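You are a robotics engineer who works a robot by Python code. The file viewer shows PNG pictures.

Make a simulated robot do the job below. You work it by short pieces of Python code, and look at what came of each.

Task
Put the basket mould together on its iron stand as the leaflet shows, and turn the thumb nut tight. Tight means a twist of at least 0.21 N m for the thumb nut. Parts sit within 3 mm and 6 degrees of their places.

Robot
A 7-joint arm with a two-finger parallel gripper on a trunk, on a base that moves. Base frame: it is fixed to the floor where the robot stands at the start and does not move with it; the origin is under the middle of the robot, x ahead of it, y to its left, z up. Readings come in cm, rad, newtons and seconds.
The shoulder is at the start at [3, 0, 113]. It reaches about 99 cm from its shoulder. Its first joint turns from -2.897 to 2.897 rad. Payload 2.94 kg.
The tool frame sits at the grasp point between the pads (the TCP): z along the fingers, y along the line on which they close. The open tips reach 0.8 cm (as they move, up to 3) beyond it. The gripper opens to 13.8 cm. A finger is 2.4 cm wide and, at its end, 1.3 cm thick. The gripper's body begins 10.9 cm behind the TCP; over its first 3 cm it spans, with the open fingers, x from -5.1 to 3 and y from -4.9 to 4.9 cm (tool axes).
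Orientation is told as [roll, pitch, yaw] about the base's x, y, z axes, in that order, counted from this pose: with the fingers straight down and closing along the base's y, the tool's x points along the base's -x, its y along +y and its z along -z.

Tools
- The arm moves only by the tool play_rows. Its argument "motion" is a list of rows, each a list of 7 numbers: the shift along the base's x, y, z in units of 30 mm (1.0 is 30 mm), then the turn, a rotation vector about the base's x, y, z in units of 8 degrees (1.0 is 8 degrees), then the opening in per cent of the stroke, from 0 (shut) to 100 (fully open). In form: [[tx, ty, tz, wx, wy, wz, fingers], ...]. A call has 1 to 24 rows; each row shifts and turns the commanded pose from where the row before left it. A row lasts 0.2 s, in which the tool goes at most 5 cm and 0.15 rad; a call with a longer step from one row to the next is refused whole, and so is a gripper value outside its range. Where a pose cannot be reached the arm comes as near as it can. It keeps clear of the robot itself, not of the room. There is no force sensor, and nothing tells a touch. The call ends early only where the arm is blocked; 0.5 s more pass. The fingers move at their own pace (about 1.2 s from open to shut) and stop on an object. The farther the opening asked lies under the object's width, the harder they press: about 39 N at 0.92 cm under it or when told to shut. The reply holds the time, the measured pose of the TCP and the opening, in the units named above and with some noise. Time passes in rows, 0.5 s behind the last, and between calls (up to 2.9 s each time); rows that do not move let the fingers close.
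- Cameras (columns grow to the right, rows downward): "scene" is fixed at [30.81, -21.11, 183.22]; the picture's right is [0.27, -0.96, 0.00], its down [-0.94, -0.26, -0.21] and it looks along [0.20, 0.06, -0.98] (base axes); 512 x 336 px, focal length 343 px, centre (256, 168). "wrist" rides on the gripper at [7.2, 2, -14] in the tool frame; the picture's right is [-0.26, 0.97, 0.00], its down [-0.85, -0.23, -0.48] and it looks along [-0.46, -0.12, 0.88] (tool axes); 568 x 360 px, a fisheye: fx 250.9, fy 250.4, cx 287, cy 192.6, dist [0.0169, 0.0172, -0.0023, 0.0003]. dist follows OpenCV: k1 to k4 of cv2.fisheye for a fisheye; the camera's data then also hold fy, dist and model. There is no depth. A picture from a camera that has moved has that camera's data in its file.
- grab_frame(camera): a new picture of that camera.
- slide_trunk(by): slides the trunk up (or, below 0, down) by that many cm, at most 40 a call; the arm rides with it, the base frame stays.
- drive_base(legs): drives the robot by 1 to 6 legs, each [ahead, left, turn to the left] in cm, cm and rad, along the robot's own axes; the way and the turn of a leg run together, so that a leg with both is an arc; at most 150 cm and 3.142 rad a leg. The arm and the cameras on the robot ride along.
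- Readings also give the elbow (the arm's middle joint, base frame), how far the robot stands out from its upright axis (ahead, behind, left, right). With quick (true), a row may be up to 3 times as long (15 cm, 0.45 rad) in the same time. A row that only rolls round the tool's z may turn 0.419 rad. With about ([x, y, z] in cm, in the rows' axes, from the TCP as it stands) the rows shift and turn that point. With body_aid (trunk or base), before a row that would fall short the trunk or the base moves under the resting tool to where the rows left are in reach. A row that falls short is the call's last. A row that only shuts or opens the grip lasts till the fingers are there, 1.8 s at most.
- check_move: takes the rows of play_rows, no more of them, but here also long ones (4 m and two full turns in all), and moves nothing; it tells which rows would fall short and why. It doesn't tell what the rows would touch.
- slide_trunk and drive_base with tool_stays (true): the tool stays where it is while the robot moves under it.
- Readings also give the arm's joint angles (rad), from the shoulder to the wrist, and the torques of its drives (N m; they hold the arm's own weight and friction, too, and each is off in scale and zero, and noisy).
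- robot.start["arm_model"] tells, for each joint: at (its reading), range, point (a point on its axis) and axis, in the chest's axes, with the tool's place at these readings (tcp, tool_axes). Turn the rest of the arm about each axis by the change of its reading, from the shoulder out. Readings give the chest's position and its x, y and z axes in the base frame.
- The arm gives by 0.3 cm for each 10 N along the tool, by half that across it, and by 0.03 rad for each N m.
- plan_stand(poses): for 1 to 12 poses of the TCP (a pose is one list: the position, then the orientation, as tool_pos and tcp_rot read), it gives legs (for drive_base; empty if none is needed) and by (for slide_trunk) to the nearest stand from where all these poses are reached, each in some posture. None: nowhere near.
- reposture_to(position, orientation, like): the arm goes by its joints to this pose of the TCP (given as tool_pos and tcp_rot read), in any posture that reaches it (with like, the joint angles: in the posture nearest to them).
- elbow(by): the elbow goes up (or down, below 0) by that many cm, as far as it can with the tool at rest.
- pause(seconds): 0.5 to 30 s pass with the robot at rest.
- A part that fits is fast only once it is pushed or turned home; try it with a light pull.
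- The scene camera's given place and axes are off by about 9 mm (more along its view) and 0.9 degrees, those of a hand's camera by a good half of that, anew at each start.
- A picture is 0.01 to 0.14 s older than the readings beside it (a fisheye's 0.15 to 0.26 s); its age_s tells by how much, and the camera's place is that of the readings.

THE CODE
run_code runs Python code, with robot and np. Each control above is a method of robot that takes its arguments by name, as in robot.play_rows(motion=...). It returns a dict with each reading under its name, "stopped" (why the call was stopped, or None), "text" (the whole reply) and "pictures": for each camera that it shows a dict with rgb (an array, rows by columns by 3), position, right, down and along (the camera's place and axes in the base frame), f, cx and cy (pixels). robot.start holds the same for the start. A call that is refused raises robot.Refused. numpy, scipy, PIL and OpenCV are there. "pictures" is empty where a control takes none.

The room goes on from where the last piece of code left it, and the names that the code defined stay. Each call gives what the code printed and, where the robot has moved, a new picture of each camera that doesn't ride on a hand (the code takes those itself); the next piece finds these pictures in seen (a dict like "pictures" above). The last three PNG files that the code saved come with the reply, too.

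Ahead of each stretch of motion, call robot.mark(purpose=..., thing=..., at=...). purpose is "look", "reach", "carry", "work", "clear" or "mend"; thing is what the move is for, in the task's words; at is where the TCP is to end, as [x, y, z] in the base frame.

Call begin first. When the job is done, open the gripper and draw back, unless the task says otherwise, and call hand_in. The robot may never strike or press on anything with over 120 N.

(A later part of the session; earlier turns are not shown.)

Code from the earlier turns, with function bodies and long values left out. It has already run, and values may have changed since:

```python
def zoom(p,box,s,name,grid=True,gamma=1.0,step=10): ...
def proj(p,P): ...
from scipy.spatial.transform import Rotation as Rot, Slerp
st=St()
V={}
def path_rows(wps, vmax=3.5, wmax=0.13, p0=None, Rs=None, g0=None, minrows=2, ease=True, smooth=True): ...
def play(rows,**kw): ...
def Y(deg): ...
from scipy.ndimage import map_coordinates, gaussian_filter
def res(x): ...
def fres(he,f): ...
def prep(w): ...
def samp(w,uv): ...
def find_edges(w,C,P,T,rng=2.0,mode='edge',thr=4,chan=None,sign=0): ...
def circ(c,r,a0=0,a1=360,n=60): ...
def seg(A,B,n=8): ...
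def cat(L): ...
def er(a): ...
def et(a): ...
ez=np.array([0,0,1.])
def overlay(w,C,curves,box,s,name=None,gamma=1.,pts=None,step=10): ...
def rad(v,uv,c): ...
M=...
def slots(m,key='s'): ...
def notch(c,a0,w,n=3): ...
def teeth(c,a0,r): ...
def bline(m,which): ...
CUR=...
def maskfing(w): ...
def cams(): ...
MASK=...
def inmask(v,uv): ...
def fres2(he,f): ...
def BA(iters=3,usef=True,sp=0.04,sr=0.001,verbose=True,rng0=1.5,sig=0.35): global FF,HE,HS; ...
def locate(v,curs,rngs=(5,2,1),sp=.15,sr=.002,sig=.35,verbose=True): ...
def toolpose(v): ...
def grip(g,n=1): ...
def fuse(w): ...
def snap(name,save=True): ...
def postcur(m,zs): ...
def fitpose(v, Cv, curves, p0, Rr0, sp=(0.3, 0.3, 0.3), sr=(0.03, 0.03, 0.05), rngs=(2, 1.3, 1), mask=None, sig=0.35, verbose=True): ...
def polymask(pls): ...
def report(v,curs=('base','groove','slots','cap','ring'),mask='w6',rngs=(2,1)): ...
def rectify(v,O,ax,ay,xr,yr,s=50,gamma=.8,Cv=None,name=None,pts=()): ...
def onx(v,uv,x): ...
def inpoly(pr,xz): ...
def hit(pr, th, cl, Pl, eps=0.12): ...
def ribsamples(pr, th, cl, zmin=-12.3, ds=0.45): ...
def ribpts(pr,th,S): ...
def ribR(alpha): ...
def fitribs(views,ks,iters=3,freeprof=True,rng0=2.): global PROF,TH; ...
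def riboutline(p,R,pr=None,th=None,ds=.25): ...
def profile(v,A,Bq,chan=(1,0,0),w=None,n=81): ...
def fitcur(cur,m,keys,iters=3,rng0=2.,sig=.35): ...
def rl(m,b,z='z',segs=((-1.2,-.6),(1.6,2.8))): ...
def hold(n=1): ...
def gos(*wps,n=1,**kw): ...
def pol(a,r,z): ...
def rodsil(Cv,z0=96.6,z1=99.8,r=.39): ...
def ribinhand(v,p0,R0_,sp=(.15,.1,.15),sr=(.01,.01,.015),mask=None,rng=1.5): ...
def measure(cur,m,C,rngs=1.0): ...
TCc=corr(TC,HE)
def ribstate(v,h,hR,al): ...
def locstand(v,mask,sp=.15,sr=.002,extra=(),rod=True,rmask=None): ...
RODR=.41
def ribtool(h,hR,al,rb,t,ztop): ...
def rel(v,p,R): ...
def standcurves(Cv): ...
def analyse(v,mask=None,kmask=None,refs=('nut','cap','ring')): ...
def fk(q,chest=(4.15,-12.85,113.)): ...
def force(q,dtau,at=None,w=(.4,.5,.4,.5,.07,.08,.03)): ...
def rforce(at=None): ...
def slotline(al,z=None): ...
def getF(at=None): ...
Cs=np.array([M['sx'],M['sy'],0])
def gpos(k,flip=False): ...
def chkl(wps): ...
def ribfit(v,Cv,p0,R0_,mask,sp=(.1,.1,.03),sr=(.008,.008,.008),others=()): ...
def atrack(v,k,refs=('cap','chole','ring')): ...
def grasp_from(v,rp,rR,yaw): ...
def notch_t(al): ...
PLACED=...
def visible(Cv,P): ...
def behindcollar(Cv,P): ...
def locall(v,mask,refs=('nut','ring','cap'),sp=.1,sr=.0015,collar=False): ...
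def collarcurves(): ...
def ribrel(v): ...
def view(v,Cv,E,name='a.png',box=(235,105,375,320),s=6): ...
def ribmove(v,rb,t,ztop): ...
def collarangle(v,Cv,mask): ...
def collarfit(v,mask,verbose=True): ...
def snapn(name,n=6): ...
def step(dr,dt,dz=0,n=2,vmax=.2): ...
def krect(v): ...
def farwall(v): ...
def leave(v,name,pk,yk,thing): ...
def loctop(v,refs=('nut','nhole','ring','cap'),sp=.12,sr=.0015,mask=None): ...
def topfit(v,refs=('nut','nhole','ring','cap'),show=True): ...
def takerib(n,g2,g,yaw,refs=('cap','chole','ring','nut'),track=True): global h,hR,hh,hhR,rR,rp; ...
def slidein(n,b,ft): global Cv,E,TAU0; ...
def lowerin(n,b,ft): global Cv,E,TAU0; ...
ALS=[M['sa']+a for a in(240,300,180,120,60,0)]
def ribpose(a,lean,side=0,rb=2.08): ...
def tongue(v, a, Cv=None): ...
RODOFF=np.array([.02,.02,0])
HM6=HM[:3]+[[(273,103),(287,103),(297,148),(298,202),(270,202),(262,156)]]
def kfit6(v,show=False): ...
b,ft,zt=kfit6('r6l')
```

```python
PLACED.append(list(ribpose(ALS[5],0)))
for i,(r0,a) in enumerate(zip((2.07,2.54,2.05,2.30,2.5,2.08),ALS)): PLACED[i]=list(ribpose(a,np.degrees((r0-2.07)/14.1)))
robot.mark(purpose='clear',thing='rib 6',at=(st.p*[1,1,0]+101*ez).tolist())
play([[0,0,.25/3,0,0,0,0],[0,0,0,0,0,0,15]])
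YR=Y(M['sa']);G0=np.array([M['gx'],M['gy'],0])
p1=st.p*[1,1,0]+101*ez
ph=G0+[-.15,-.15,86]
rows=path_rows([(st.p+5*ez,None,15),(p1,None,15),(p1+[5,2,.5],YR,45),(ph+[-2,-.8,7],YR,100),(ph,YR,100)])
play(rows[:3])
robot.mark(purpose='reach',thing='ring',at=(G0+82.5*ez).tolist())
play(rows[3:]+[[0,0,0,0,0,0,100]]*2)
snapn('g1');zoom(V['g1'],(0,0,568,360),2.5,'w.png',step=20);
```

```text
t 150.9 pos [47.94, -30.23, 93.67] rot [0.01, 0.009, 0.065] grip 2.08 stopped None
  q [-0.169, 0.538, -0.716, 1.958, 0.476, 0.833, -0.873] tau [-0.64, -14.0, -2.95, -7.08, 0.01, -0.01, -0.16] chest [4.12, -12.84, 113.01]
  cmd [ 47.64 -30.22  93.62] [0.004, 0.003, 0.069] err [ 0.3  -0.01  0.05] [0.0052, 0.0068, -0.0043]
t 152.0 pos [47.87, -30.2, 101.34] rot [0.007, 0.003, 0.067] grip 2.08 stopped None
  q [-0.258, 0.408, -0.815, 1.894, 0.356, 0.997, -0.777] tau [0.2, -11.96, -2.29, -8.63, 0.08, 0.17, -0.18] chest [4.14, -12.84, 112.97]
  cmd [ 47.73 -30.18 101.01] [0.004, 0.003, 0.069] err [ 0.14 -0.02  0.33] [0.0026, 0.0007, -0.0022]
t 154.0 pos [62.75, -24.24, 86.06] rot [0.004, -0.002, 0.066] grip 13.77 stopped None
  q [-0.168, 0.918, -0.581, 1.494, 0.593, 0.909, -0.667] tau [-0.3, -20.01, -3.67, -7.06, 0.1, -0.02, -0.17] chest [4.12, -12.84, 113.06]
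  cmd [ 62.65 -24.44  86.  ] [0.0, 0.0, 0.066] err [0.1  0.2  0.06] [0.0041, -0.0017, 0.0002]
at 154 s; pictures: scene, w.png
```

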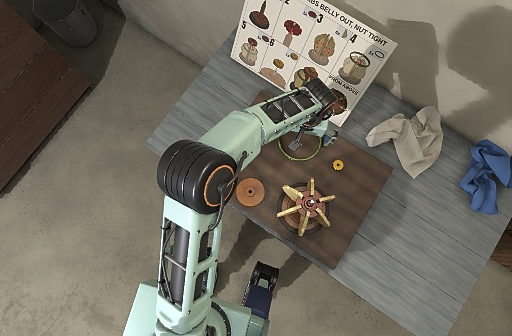

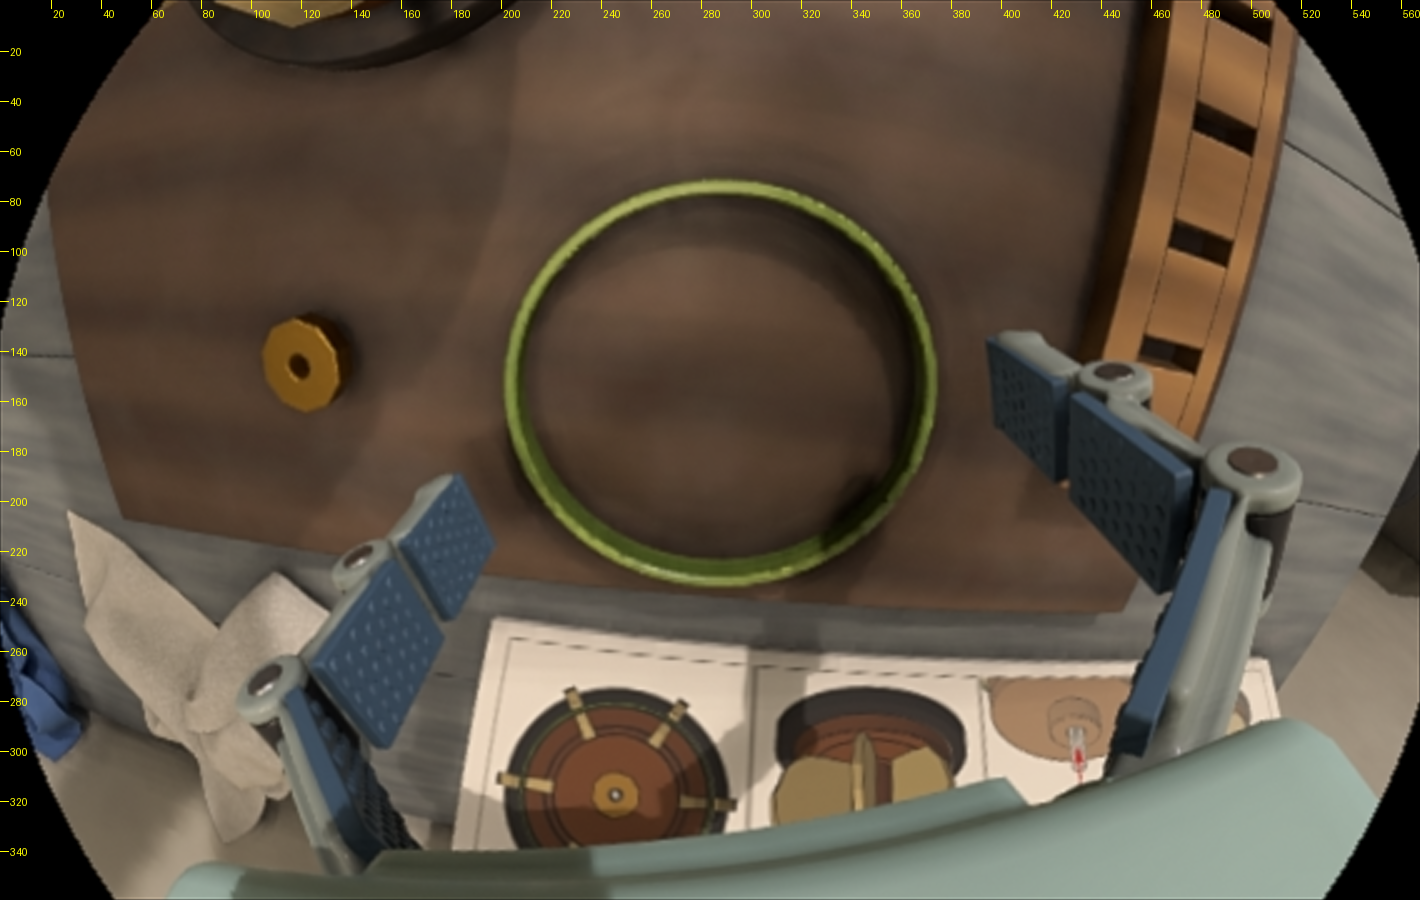

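```python
print(CUR['ring'][1],CUR['nut'][1],CUR['cap'][1])
MASK['g1']=[[(0,345),(150,338),(405,308),(520,283),(568,320),(568,360),(0,360)]]
Cv=locate('g1',('nut','nhole','ring'),rngs=(2,1),sp=.07,sr=.0012)
print(toolpose('g1')[0]-st.p)
# radial profiles of the ring in the plane of its top
v='g1';rs=np.linspace(5.2,7.2,201)
ims=[]
for a in(0,45,90,135,180,225,270,315):
    prof=np.mean([samp(V[v],proj(Cv,G0+rs[:,None]*er(a+da)+M['gz']*ez)) for da in np.linspace(-6,6,7)],0)
    gr=prof[:,1]-.5*(prof[:,0]+prof[:,2]);g=np.gradient(gaussian_filter(gr,2));g2_=np.gradient(gaussian_filter(prof[:,1],2))
    print(a,'green rise %.2f fall %.2f | bright rise %.2f fall %.2f'%(rs[g.argmax()],rs[g.argmin()],rs[g2_.argmax()],rs[g2_.argmin()]))
rectify('g1',np.r_[G0[:2],M['gz']],np.array([1.,0,0]),np.array([0,1.,0]),(-7.5,7.5),(-7.5,7.5),70,gamma=.7,name='a.png');
```

```text
{'mode': 'bright', 'chan': [0, 1, 0], 'thr': 3} {'chan': [1, 1, 0]} {'chan': [1, 0, 0]}
g1 dv [-0.02  0.03 -0.04] [-0.81  0.85  1.32] n 91 med px 0.2821476327676421
[-0.    0.2   0.07]
0 green rise 5.37 fall 6.49 | bright rise 6.09 fall 6.49
45 green rise 6.08 fall 6.48 | bright rise 6.12 fall 6.51
90 green rise 6.18 fall 6.51 | bright rise 6.20 fall 6.51
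135 green rise 6.16 fall 6.53 | bright rise 6.19 fall 6.53
180 green rise 6.18 fall 6.56 | bright rise 6.24 fall 6.53
225 green rise 6.15 fall 6.55 | bright rise 6.21 fall 6.52
270 green rise 5.72 fall 6.52 | bright rise 6.14 fall 6.52
315 green rise 5.46 fall 6.53 | bright rise 6.11 fall 6.52
at 154 s; pictures: a.png
```

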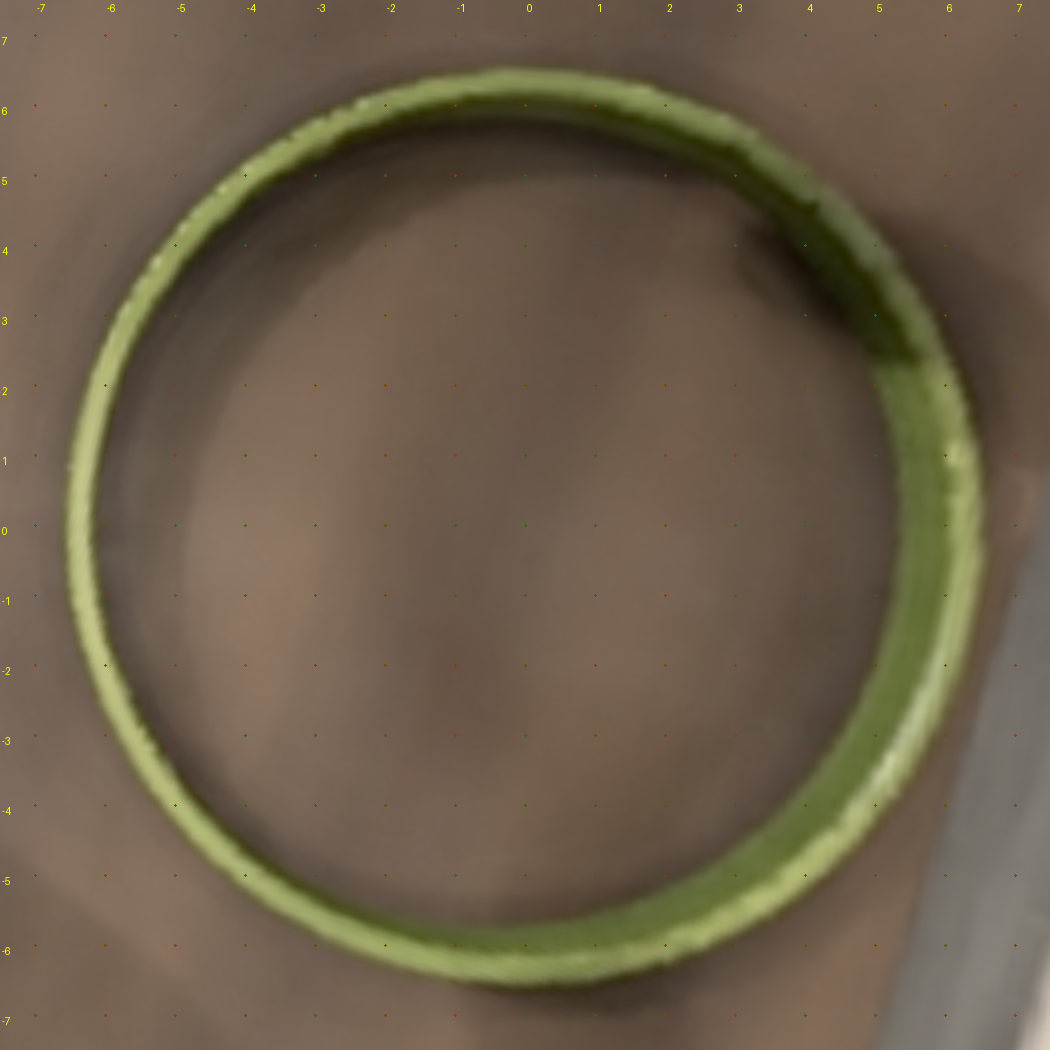

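```python
tg=V['g1']['cp']+(G0+82.55*ez)-toolpose('g1')[0]
gos((tg,YR,100),vmax=1.6,n=2)
snapn('g2');MASK['g2']=MASK['g1']+[[(150,175),(195,165),(215,215),(160,310),(90,290)],[(385,125),(530,170),(470,320),(385,200)]]
Cv=locate('g2',('nut','nhole','ring'),rngs=(2,1),sp=.07,sr=.0012)
p,R=toolpose('g2');print(p,R.T@(G0+M['gz']*ez-p))
zoom(V['g2'],(130,30,470,300),4,'a.png',gamma=.8,step=20);
```

```text
t 155.3 pos [62.84, -24.53, 82.4] rot [0.004, -0.002, 0.066] grip 13.77 stopped None
  q [-0.154, 0.988, -0.569, 1.48, 0.641, 0.864, -0.696] tau [-0.24, -20.6, -3.87, -6.71, 0.03, -0.03, -0.17] chest [4.12, -12.84, 113.01]
  cmd [ 62.8  -24.49  82.48] [0.0, 0.0, 0.066] err [ 0.04 -0.04 -0.08] [0.0041, -0.0017, 0.0002]
g2 dv [ 0.06 -0.    0.01] [ 1.27 -1.15 -1.59] n 78 med px 0.3203447224572789
[ 62.94 -24.51  82.47] [0.13 0.23 0.15]
at 155 s; pictures: scene, a.png
```

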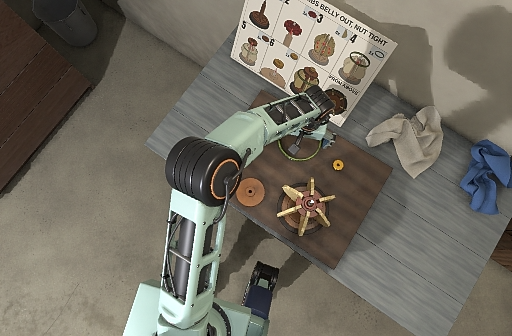

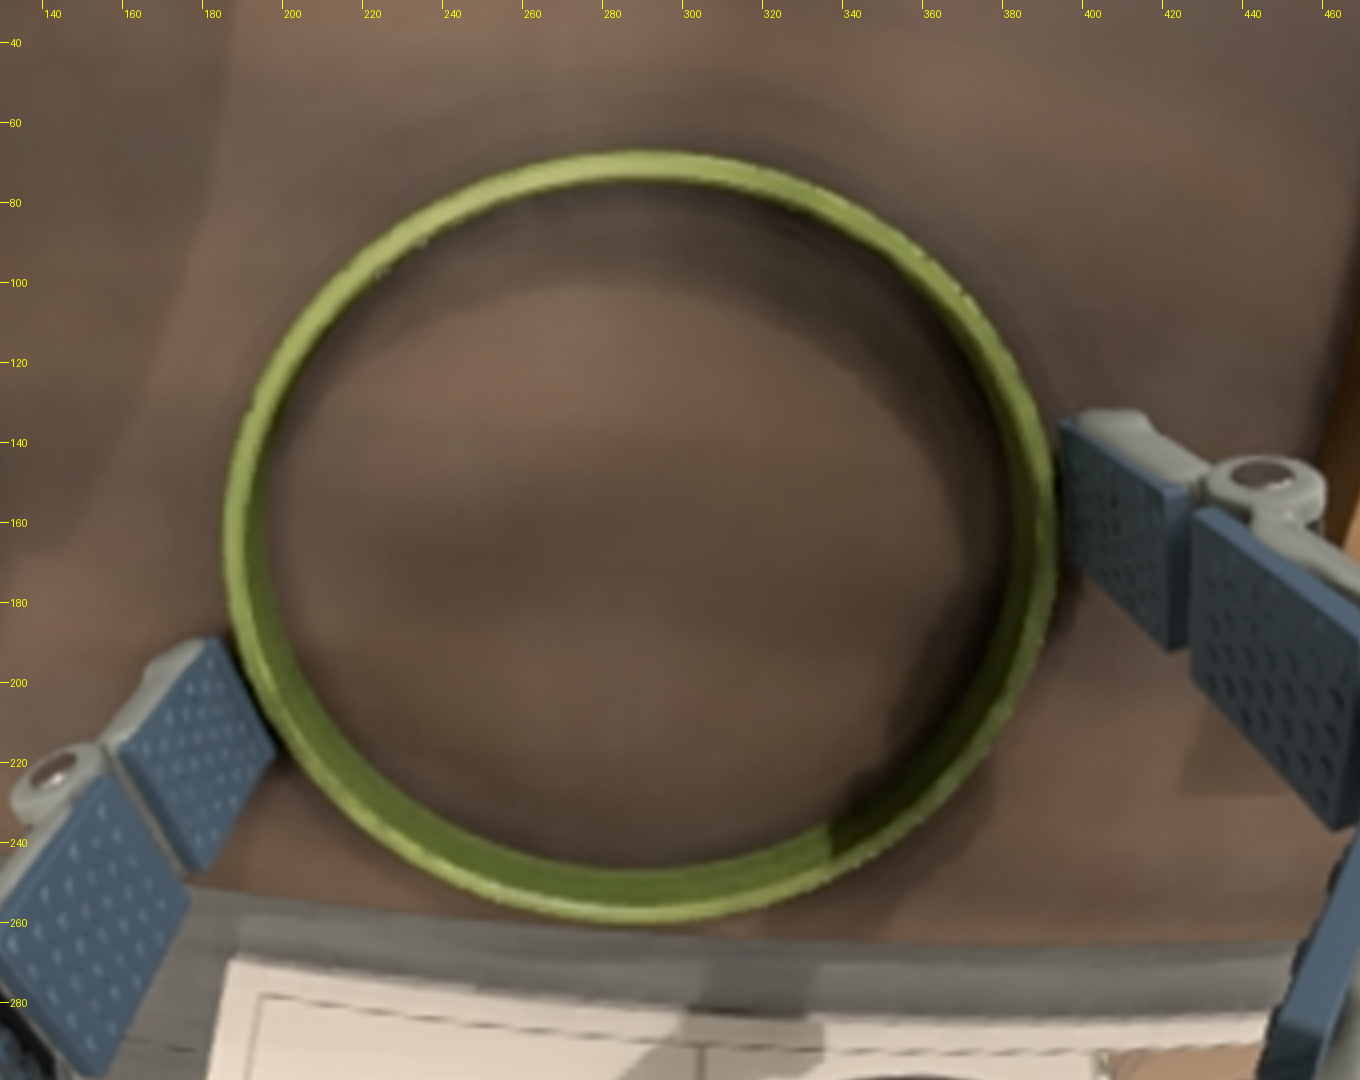

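```python
grip(90);play(hold(1))
snapn('g3')
O=np.zeros(3)
ringc=[(circ(O,6.52,n=90),dict(chan=[-.5,1,-.5],thr=2,rng=1.5)),(circ(O,6.18,125,235,n=25),dict(chan=[-.5,1,-.5],thr=2,rng=1.5)),(circ([0,0,-1.1],6.16,-60,60,n=25),dict(chan=[-.5,1,-.5],thr=1.5,rng=1.5))]
RT0=np.diag([-1.,1,-1])   # part axes (x along the heading, z up) in the tool frame
def ringinhand(v,p0,R0_,sp=(.15,.15,.15),sr=(.01,.01,.001),show=True):
    p,R,E=fitpose(v,TCc,ringc,p0,R0_,sp=sp,sr=sr,rngs=(2.5,1.4,1))
    print('ring in tool',p,np.degrees(Rot.from_matrix(R@RT0.T).as_rotvec()))
    if show: overlay(V[v],TCc,[c[0][0]@R.T+p for c in ringc],(160,50,430,280),5,'a.png',gamma=.8,pts=E,step=20)
    return p,R
ringinhand('g2',np.array([.13,.23,.15]),RT0,show=False)
gh,ghR=ringinhand('g3',np.array([.13,0,.15]),RT0)
```

```text
t 156.1 pos [62.84, -24.52, 82.44] rot [0.004, -0.002, 0.066] grip 12.96 stopped None
  q [-0.155, 0.988, -0.569, 1.48, 0.641, 0.864, -0.696] tau [-0.5, -20.41, -4.14, -6.71, -0.08, 0.03, -0.08] chest [4.12, -12.84, 113.01]
  cmd [ 62.8  -24.49  82.48] [0.0, 0.0, 0.066] err [ 0.04 -0.03 -0.04] [0.0041, -0.0017, 0.0002]
t 156.4 pos [62.84, -24.52, 82.44] rot [0.004, -0.002, 0.066] grip 12.96 stopped None
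  q [-0.155, 0.988, -0.569, 1.48, 0.641, 0.864, -0.696] tau [-0.2, -20.03, -3.88, -6.92, 0.02, 0.04, -0.13] chest [4.13, -12.84, 113.0]
  cmd [ 62.8  -24.49  82.48] [0.0, 0.0, 0.066] err [ 0.04 -0.03 -0.04] [0.0041, -0.0017, 0.0002]
fit dx [-0.04 -0.12  0.09] [ 0.43 -0.14 -0.  ] sd [0.   0.01 0.01] [0.13 0.13 0.06] n 140 med 0.14
ring in tool [0.09 0.11 0.24] [ 0.43 -0.14 -0.  ]
fit dx [-0.03  0.    0.05] [ 0.37 -0.18 -0.  ] sd [0.   0.01 0.01] [0.13 0.14 0.06] n 140 med 0.15
ring in tool [0.1 0.  0.2] [ 0.37 -0.18 -0.  ]
at 156 s; pictures: scene, a.png
```

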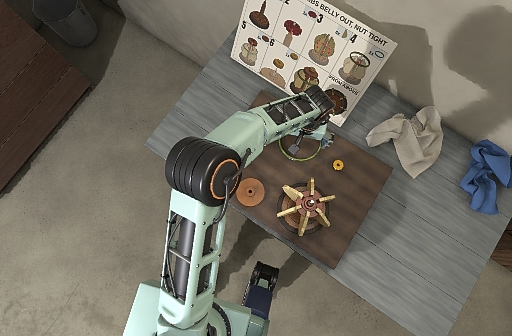

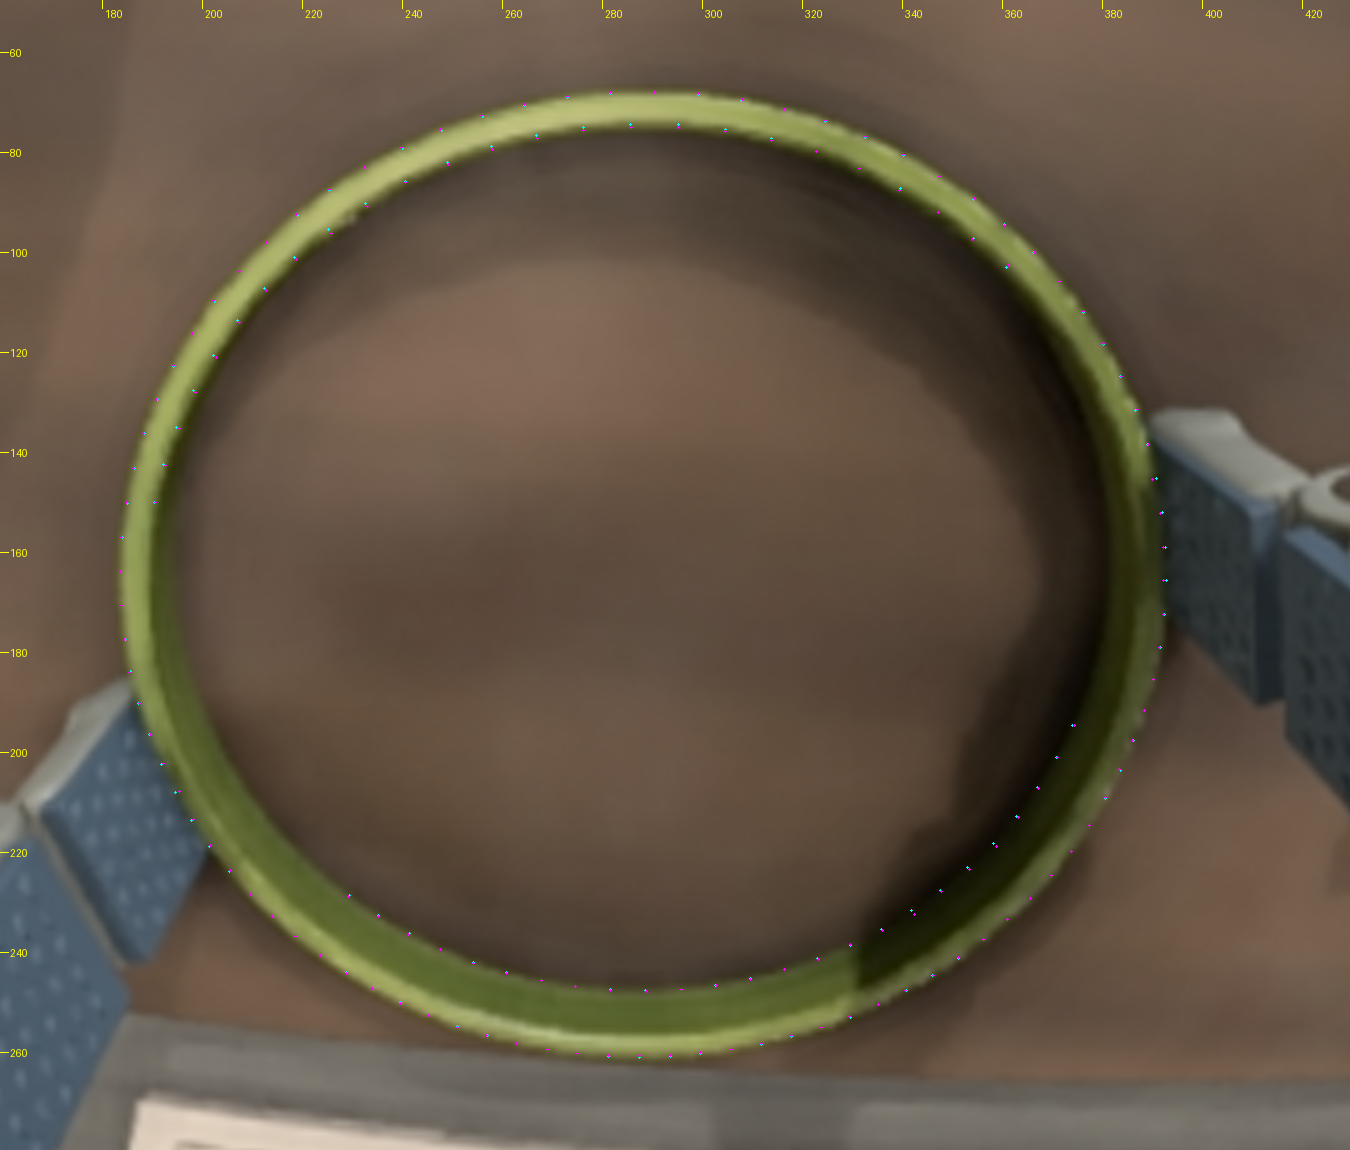

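```python
u=(G0-Cs)/np.linalg.norm(G0-Cs)
pt=Cs+96.0*ez-YR@gh*[1,1,0]-np.array([.1,.1,0])
robot.mark(purpose='carry',thing='ring',at=(pt*[1,1,0]+93.6*ez).tolist())
c=pt*[1,1,0]
gos((st.p+4*ez,YR,90),(c+17*u+96*ez,YR,90),(c+11*u+102.2*ez,YR,90),(c+3.5*u+102.8*ez,YR,90),(c+.3*u+100.5*ez,YR,90),(pt,YR,90),vmax=3.2,n=2)
TAU0=np.array(st.last['joint torques'])
snapn('g4');gh,ghR=ringinhand('g4',gh,ghR,show=False)
zoom(V['g4'],(130,30,470,300),4,'a.png',gamma=.8,step=20);
```

```text
t 159.8 pos [42.66, -30.36, 96.27] rot [0.003, 0.003, 0.067] grip 12.96 stopped None
  q [-0.229, 0.379, -0.799, 2.107, 0.377, 0.805, -0.866] tau [-0.58, -11.27, -2.37, -7.29, -0.07, 0.0, -0.1] chest [4.12, -12.84, 112.99]
  cmd [ 42.86 -30.41  96.  ] [0.0, 0.0, 0.066] err [-0.2   0.05  0.27] [0.0028, 0.0032, 0.0012]
fit dx [-0.    0.01 -0.  ] [0.22 0.01 0.  ] sd [0.   0.01 0.01] [0.13 0.14 0.06] n 138 med 0.16
ring in tool [0.09 0.01 0.2 ] [ 0.58 -0.17 -0.  ]
at 160 s; pictures: scene, a.png
```

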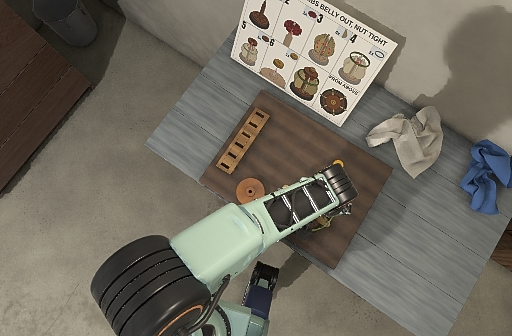

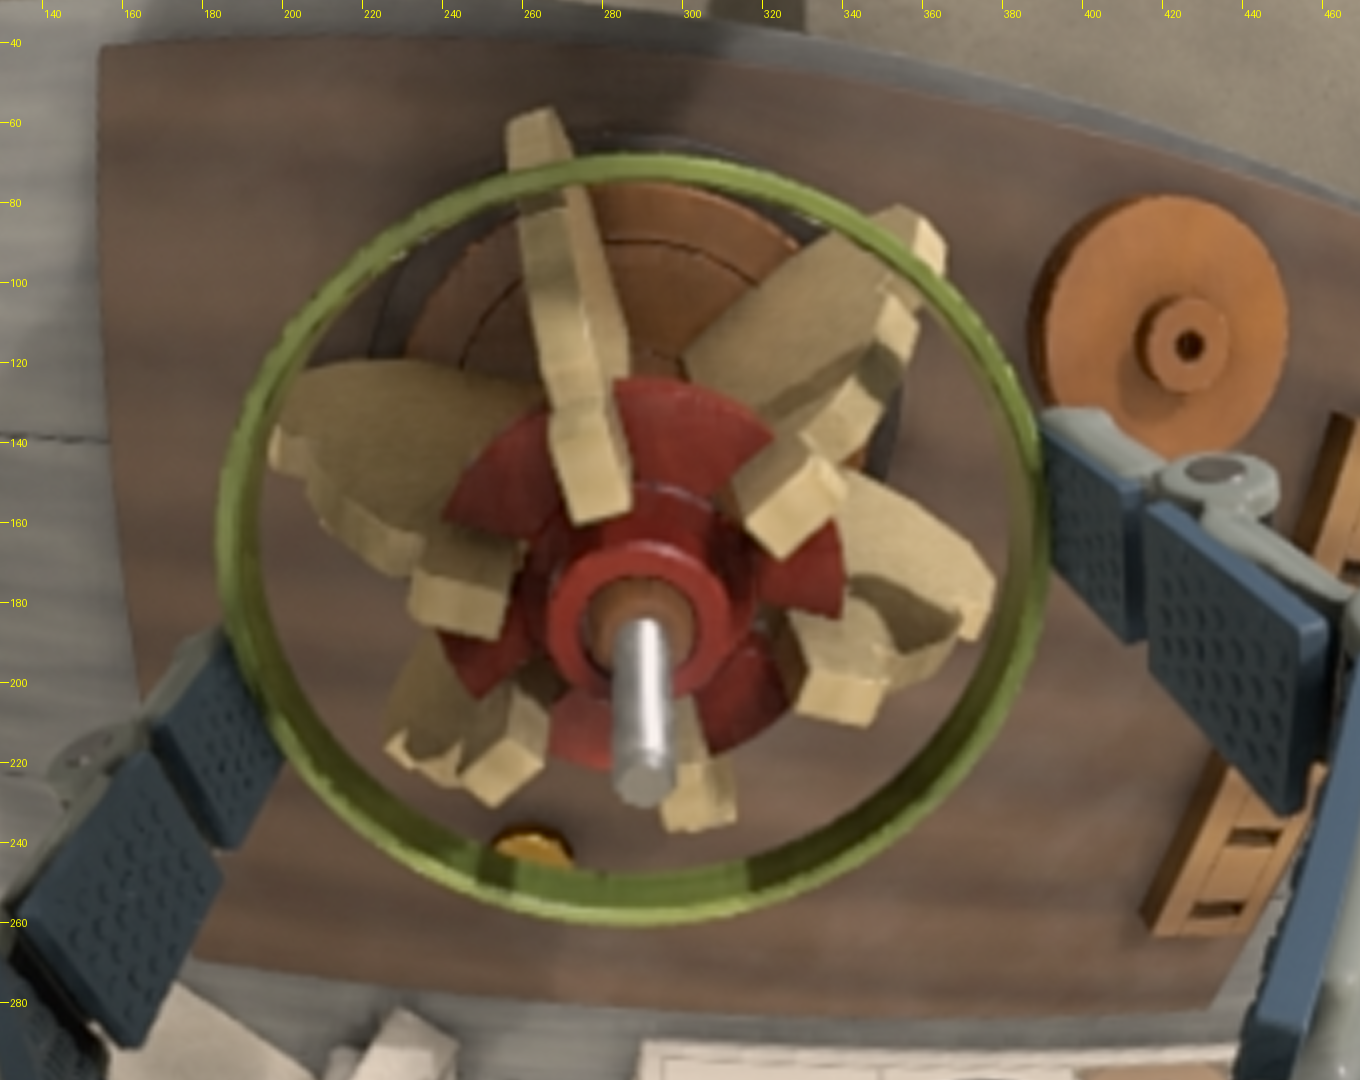

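```python
def ringmask():
    o=proj(TCc,circ(O,6.75,n=40)[0]@ghR.T+gh);i=proj(TCc,circ([0,0,-.6],5.7,n=40)[0]@ghR.T+gh)
    return [tuple(x) for x in np.r_[o,o[:1],i[:1],i[::-1]]]
GM=[ringmask()]+[[(0,345),(150,338),(405,308),(520,283),(568,320),(568,360),(0,360)],[(150,175),(195,165),(215,215),(160,310),(90,290)],[(385,125),(530,140),(470,320),(385,200)]]
def ringrel(v):
    Cv,E=locall(v,GM,refs=('cap','chole'))
    p,R=toolpose(v);c=p+R@gh;n=R@ghR@ez
    print(' ring top centre rel',c-Cs,'tilt',np.degrees(n[:2]),'tcp vis-cmd',p-V[v]['cp'])
    return Cv,E,c
Cv,E,c=ringrel('g4')
overlay(V['g4'],Cv,[CUR[k][0](M)[0] for k in['base','groove','cap']]+[rodsil(Cv,r=RODR)[0]+RODOFF]+[riboutline(p_,R_,ds=.5) for p_,R_ in PLACED],(180,50,460,270),5,'a.png',gamma=.8,pts=E,step=20);
```

```text
g4 dv [ 0.02  0.04 -0.05] [-1.31  0.33  0.42] [(4, 0.31), (13, 0.09), (0, 0), (26, 0.19), (10, 0.14), (10, 0.31), (11, 0.15)]
 ring top centre rel [-0.31  0.02 96.05] tilt [-0.01  0.51] tcp vis-cmd [-0.21  0.11  0.25]
at 160 s; pictures: a.png
```

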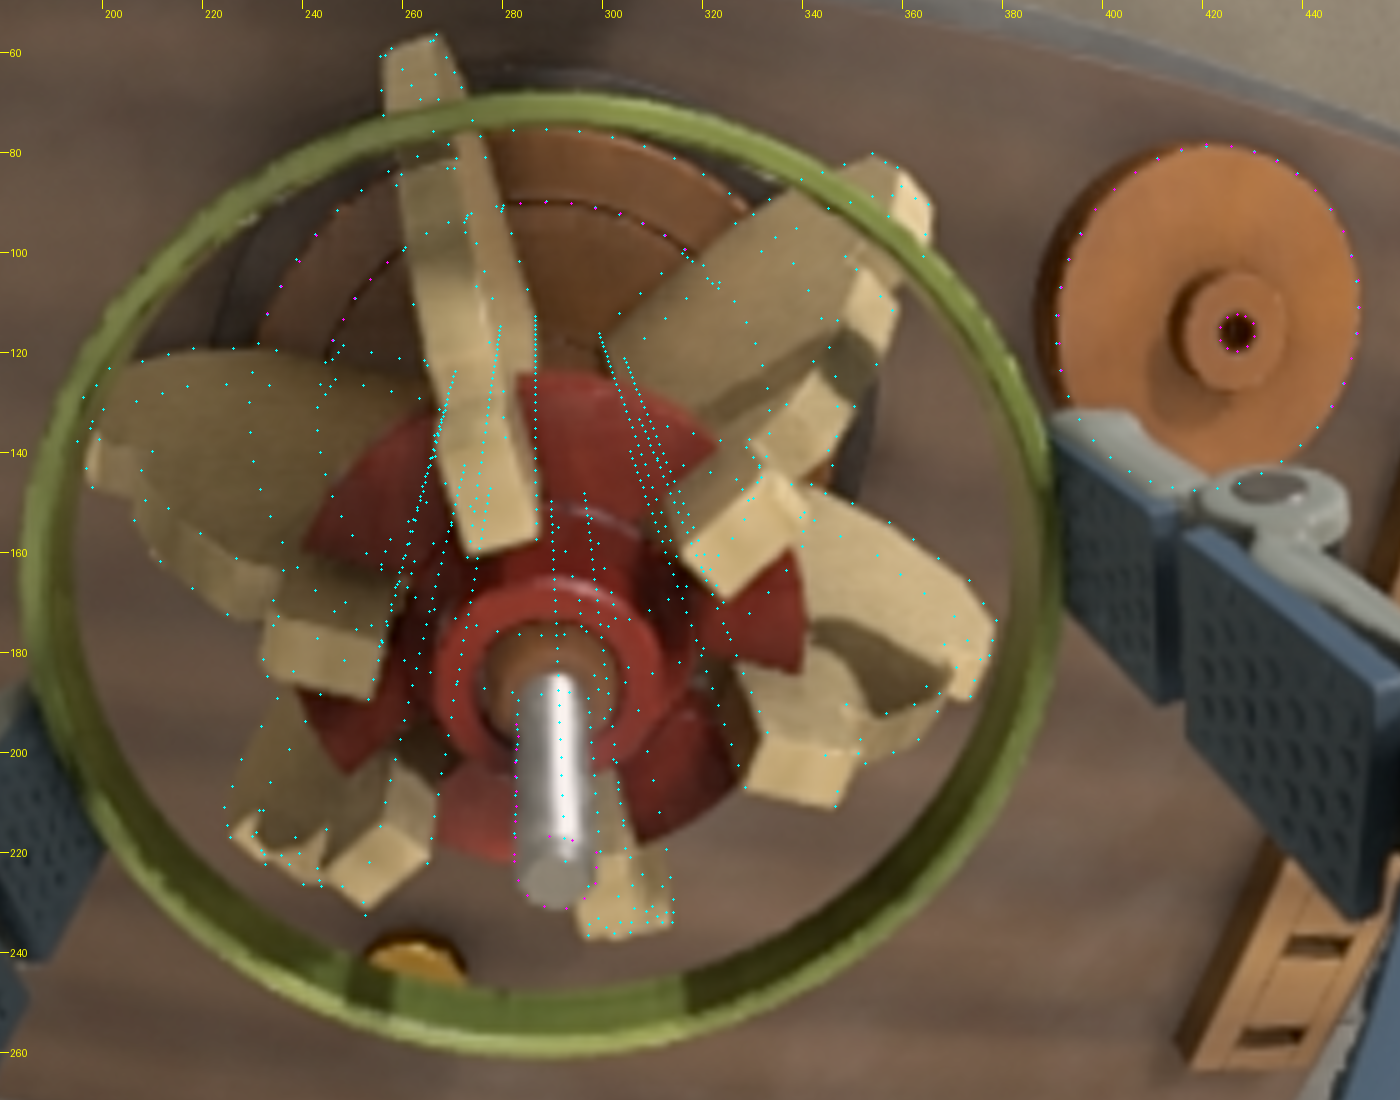

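```python
al=0.
def mv(d,n=2,vmax=.4): return gos((st.p+np.array(d,float),None,None),vmax=vmax,n=n,ease=False,minrows=1)
mv([.28,-.02,-1.1],vmax=.6);F=getF()
snapn('g5');gh,ghR=ringinhand('g5',gh,ghR,show=False);Cv,E,c=ringrel('g5')
```

```text
t 160.6 pos [43.13, -30.23, 95.06] rot [0.003, 0.005, 0.067] grip 12.96 stopped None
  q [-0.206, 0.412, -0.773, 2.103, 0.408, 0.782, -0.885] tau [-0.41, -11.74, -2.41, -7.05, 0.0, -0.04, -0.11] chest [4.12, -12.84, 112.99]
  cmd [ 43.14 -30.43  94.9 ] [0.0, 0.0, 0.066] err [-0.01  0.2   0.16] [0.0027, 0.0052, 0.0012]
  force r,t,z [0.26 0.08 0.36]
fit dx [0. 0. 0.] [ 0.05 -0.11 -0.  ] sd [0.   0.01 0.01] [0.14 0.15 0.06] n 139 med 0.17
ring in tool [0.1  0.01 0.2 ] [ 0.64 -0.28  0.  ]
g5 dv [-0.06  0.01 -0.01] [-0.48  0.58  0.5 ] [(3, 0.14), (12, 0.1), (0, 0), (26, 0.14), (10, 0.12), (10, 0.48), (11, 0.16)]
 ring top centre rel [ 0.07  0.   94.88] tilt [-0.06  0.5 ] tcp vis-cmd [-0.11  0.11  0.18]
at 161 s; pictures: scene
```

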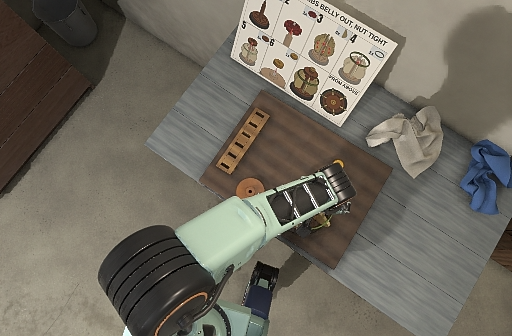

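```python
robot.mark(purpose='work',thing='ring',at=(st.p-1.65*ez).tolist())
TAU0=np.array(st.last['joint torques'])
mv([-.06,0,-.8],n=1,vmax=.3);F=getF()
if F[2]>-5 and np.hypot(*F[:2])<4:
    mv([0,0,-.5],n=2,vmax=.3);F=getF()
snapn('g6');gh,ghR=ringinhand('g6',gh,ghR,show=False);Cv,E,c=ringrel('g6')
overlay(V['g6'],Cv,[riboutline(*ribpose(a,0),ds=.5) for a in ALS],(170,40,410,280),5,'a.png',gamma=.8,step=20);
```

```text
t 161.5 pos [43.05, -30.18, 94.33] rot [0.004, 0.005, 0.065] grip 12.96 stopped None
  q [-0.192, 0.428, -0.757, 2.108, 0.426, 0.764, -0.897] tau [0.03, -11.72, -2.14, -6.93, 0.11, -0.02, -0.19] chest [4.14, -12.84, 112.99]
  cmd [ 43.08 -30.43  94.1 ] [0.0, 0.0, 0.066] err [-0.03  0.25  0.23] [0.0037, 0.0053, -0.0008]
  force r,t,z [ 0.28  0.31 -0.51]
t 162.5 pos [43.06, -30.38, 93.78] rot [0.003, 0.005, 0.065] grip 12.96 stopped None
  q [-0.185, 0.436, -0.75, 2.114, 0.436, 0.752, -0.906] tau [-0.34, -12.22, -2.29, -7.13, 0.02, 0.08, -0.13] chest [4.13, -12.84, 112.99]
  cmd [ 43.08 -30.43  93.6 ] [0.0, 0.0, 0.066] err [-0.02  0.05  0.18] [0.0027, 0.0052, -0.0008]
  force r,t,z [-0.22  0.39  1.28]
fit dx [-0. -0. -0.] [-0.    0.29  0.  ] sd [0.   0.01 0.01] [0.14 0.15 0.06] n 125 med 0.17
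ring in tool [0.09 0.01 0.2 ] [ 0.63  0.01 -0.  ]
g6 dv [ 0.07  0.02 -0.05] [-1.04 -0.26  0.78] [(2, 0.3), (12, 0.07), (0, 0), (25, 0.15), (10, 0.12), (1, 0.08), (12, 0.11)]
 ring top centre rel [ 0.15  0.03 93.58] tilt [0.17 0.53] tcp vis-cmd [0.03 0.13 0.17]
at 163 s; pictures: scene, a.png
```

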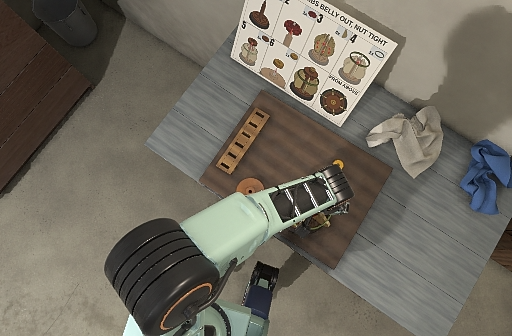

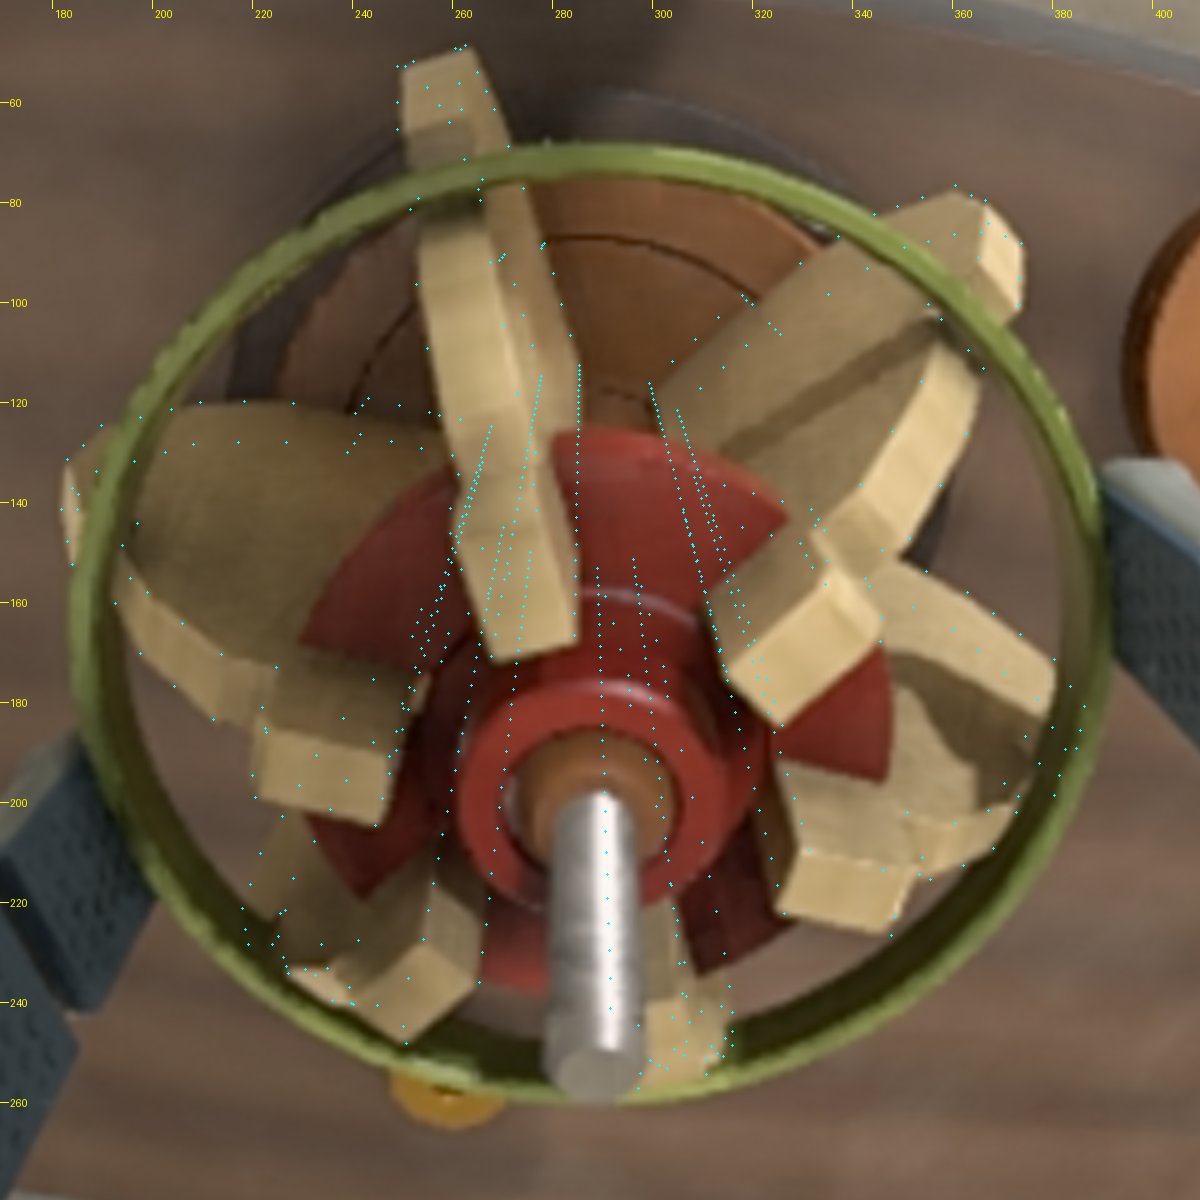

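```python
mv([-.08,0,-.42],n=2,vmax=.25);F=getF()
snapn('g7');gh,ghR=ringinhand('g7',gh,ghR,show=False);Cv,E,c=ringrel('g7')
print([tuple(map(float,tongue('g7',a))) for a in ALS])
overlay(V['g7'],Cv,[riboutline(*ribpose(a,0),ds=.5) for a in ALS],(170,40,410,280),5,'a.png',gamma=.8,step=20);
```

```text
t 163.4 pos [43.17, -30.44, 93.61] rot [0.004, 0.001, 0.065] grip 12.96 stopped None
  q [-0.176, 0.442, -0.744, 2.114, 0.443, 0.747, -0.915] tau [-0.29, -9.92, -1.74, -5.43, -0.01, -0.06, -0.13] chest [4.08, -12.82, 113.0]
  cmd [ 43.   -30.43  93.18] [0.0, 0.0, 0.066] err [ 0.17 -0.01  0.43] [0.0039, 0.0013, -0.0008]
  force r,t,z [-0.03 -0.06 -6.11]
fit dx [ 0.01 -0.01 -0.04] [-0.25 -0.17 -0.  ] sd [0.   0.01 0.01] [0.14 0.15 0.06] n 123 med 0.16
ring in tool [0.11 0.01 0.15] [ 0.38 -0.16 -0.  ]
g7 dv [-0.05  0.09 -0.07] [ 0.08 -0.43  0.5 ] [(2, 0.5), (12, 0.06), (0, 0), (25, 0.13), (10, 0.09), (2, 0.29), (14, 0.46)]
 ring top centre rel [ 0.14  0.04 93.41] tilt [-0.22  0.25] tcp vis-cmd [0.11 0.15 0.38]
[(2.01, 0.02, 0.78), (2.2, 0.02, 0.79), (2.02, -0.04, 0.83), (2.08, 0.03, 0.79), (2.0, 0.04, 0.81), (2.12, 0.07, 1.3)]
at 163 s; pictures: scene, a.png
```

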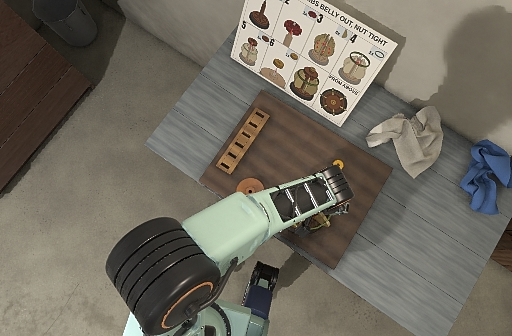

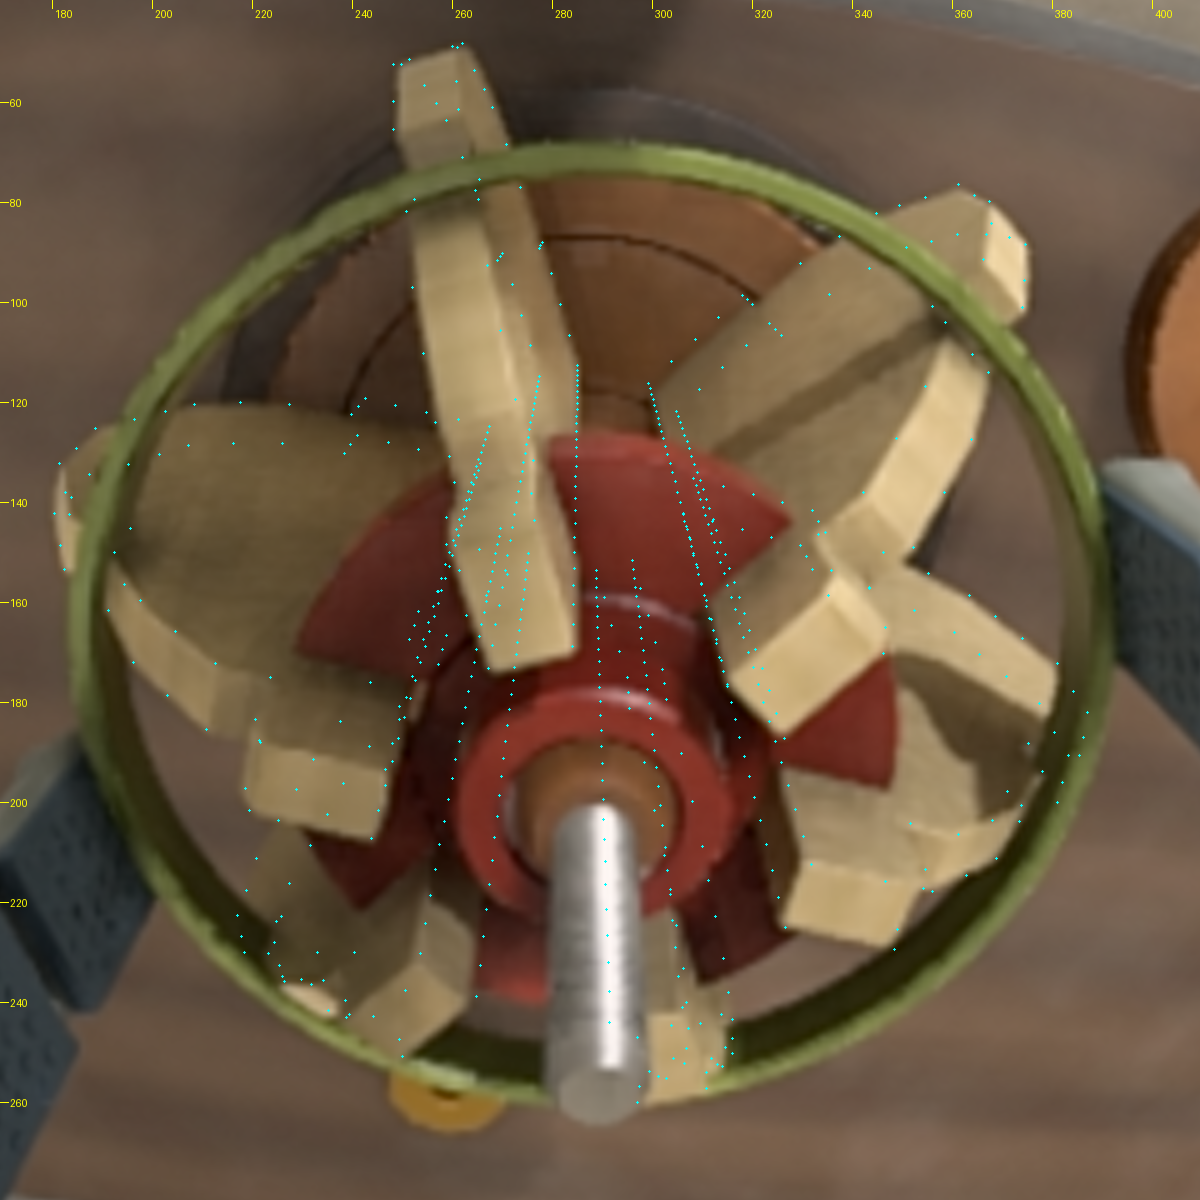

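```python
robot.mark(purpose='clear',thing='ring',at=(st.p*[1,1,0]+103*ez).tolist())
play([[-.12/3,-.03/3,.22/3,0,0,0,90],[0,0,0,0,0,0,100]])
C0=np.array([M['cx'],M['cy'],0])
p1=st.p*[1,1,0]+102.6*ez
ph=C0+[-.05,-.1,88]
rows=path_rows([(st.p+3*ez,None,100),(p1+[0,.5,0],None,100),(p1+[0,10,.3],YR,85),(ph+[0,0,7],YR,72),(ph,YR,72)],vmax=3.3)
play(rows[:4])
robot.mark(purpose='reach',thing='cap',at=(C0+84*ez).tolist())
play(rows[4:]+[[0,0,0,0,0,0,72]]*2)
snapn('c1');zoom(V['c1'],(0,0,568,360),2.5,'w.png',step=20);
```

```text
t 164.1 pos [42.84, -30.23, 93.53] rot [0.004, 0.001, 0.065] grip 13.81 stopped None
  q [-0.18, 0.435, -0.745, 2.122, 0.44, 0.742, -0.911] tau [-0.27, -11.15, -2.39, -7.35, -0.02, 0.14, -0.11] chest [4.13, -12.84, 112.98]
  cmd [ 42.88 -30.46  93.4 ] [0.0, 0.0, 0.066] err [-0.04  0.23  0.13] [0.0039, 0.0013, -0.0008]
t 165.4 pos [43.03, -29.15, 102.96] rot [0.001, -0.001, 0.066] grip 13.81 stopped None
  q [-0.358, 0.239, -0.883, 2.037, 0.227, 0.963, -0.705] tau [0.2, -8.82, -1.18, -8.79, 0.06, 0.15, -0.18] chest [4.14, -12.85, 113.02]
  cmd [ 42.88 -29.18 102.62] [0.0, 0.0, 0.066] err [0.15 0.03 0.34] [0.0011, -0.0009, 0.0002]
t 167.6 pos [43.35, -14.43, 88.2] rot [0.003, 0.0, 0.063] grip 9.93 stopped None
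  q [-0.468, 0.468, -0.585, 2.262, 0.511, 0.541, -0.572] tau [0.14, -12.39, -1.61, -5.53, 0.07, -0.03, -0.17] chest [4.12, -12.84, 113.01]
  cmd [ 43.26 -14.39  88.  ] [0.0, 0.0, 0.066] err [ 0.09 -0.04  0.2 ] [0.003, 0.0002, -0.0028]
at 168 s; pictures: scene, w.png
```

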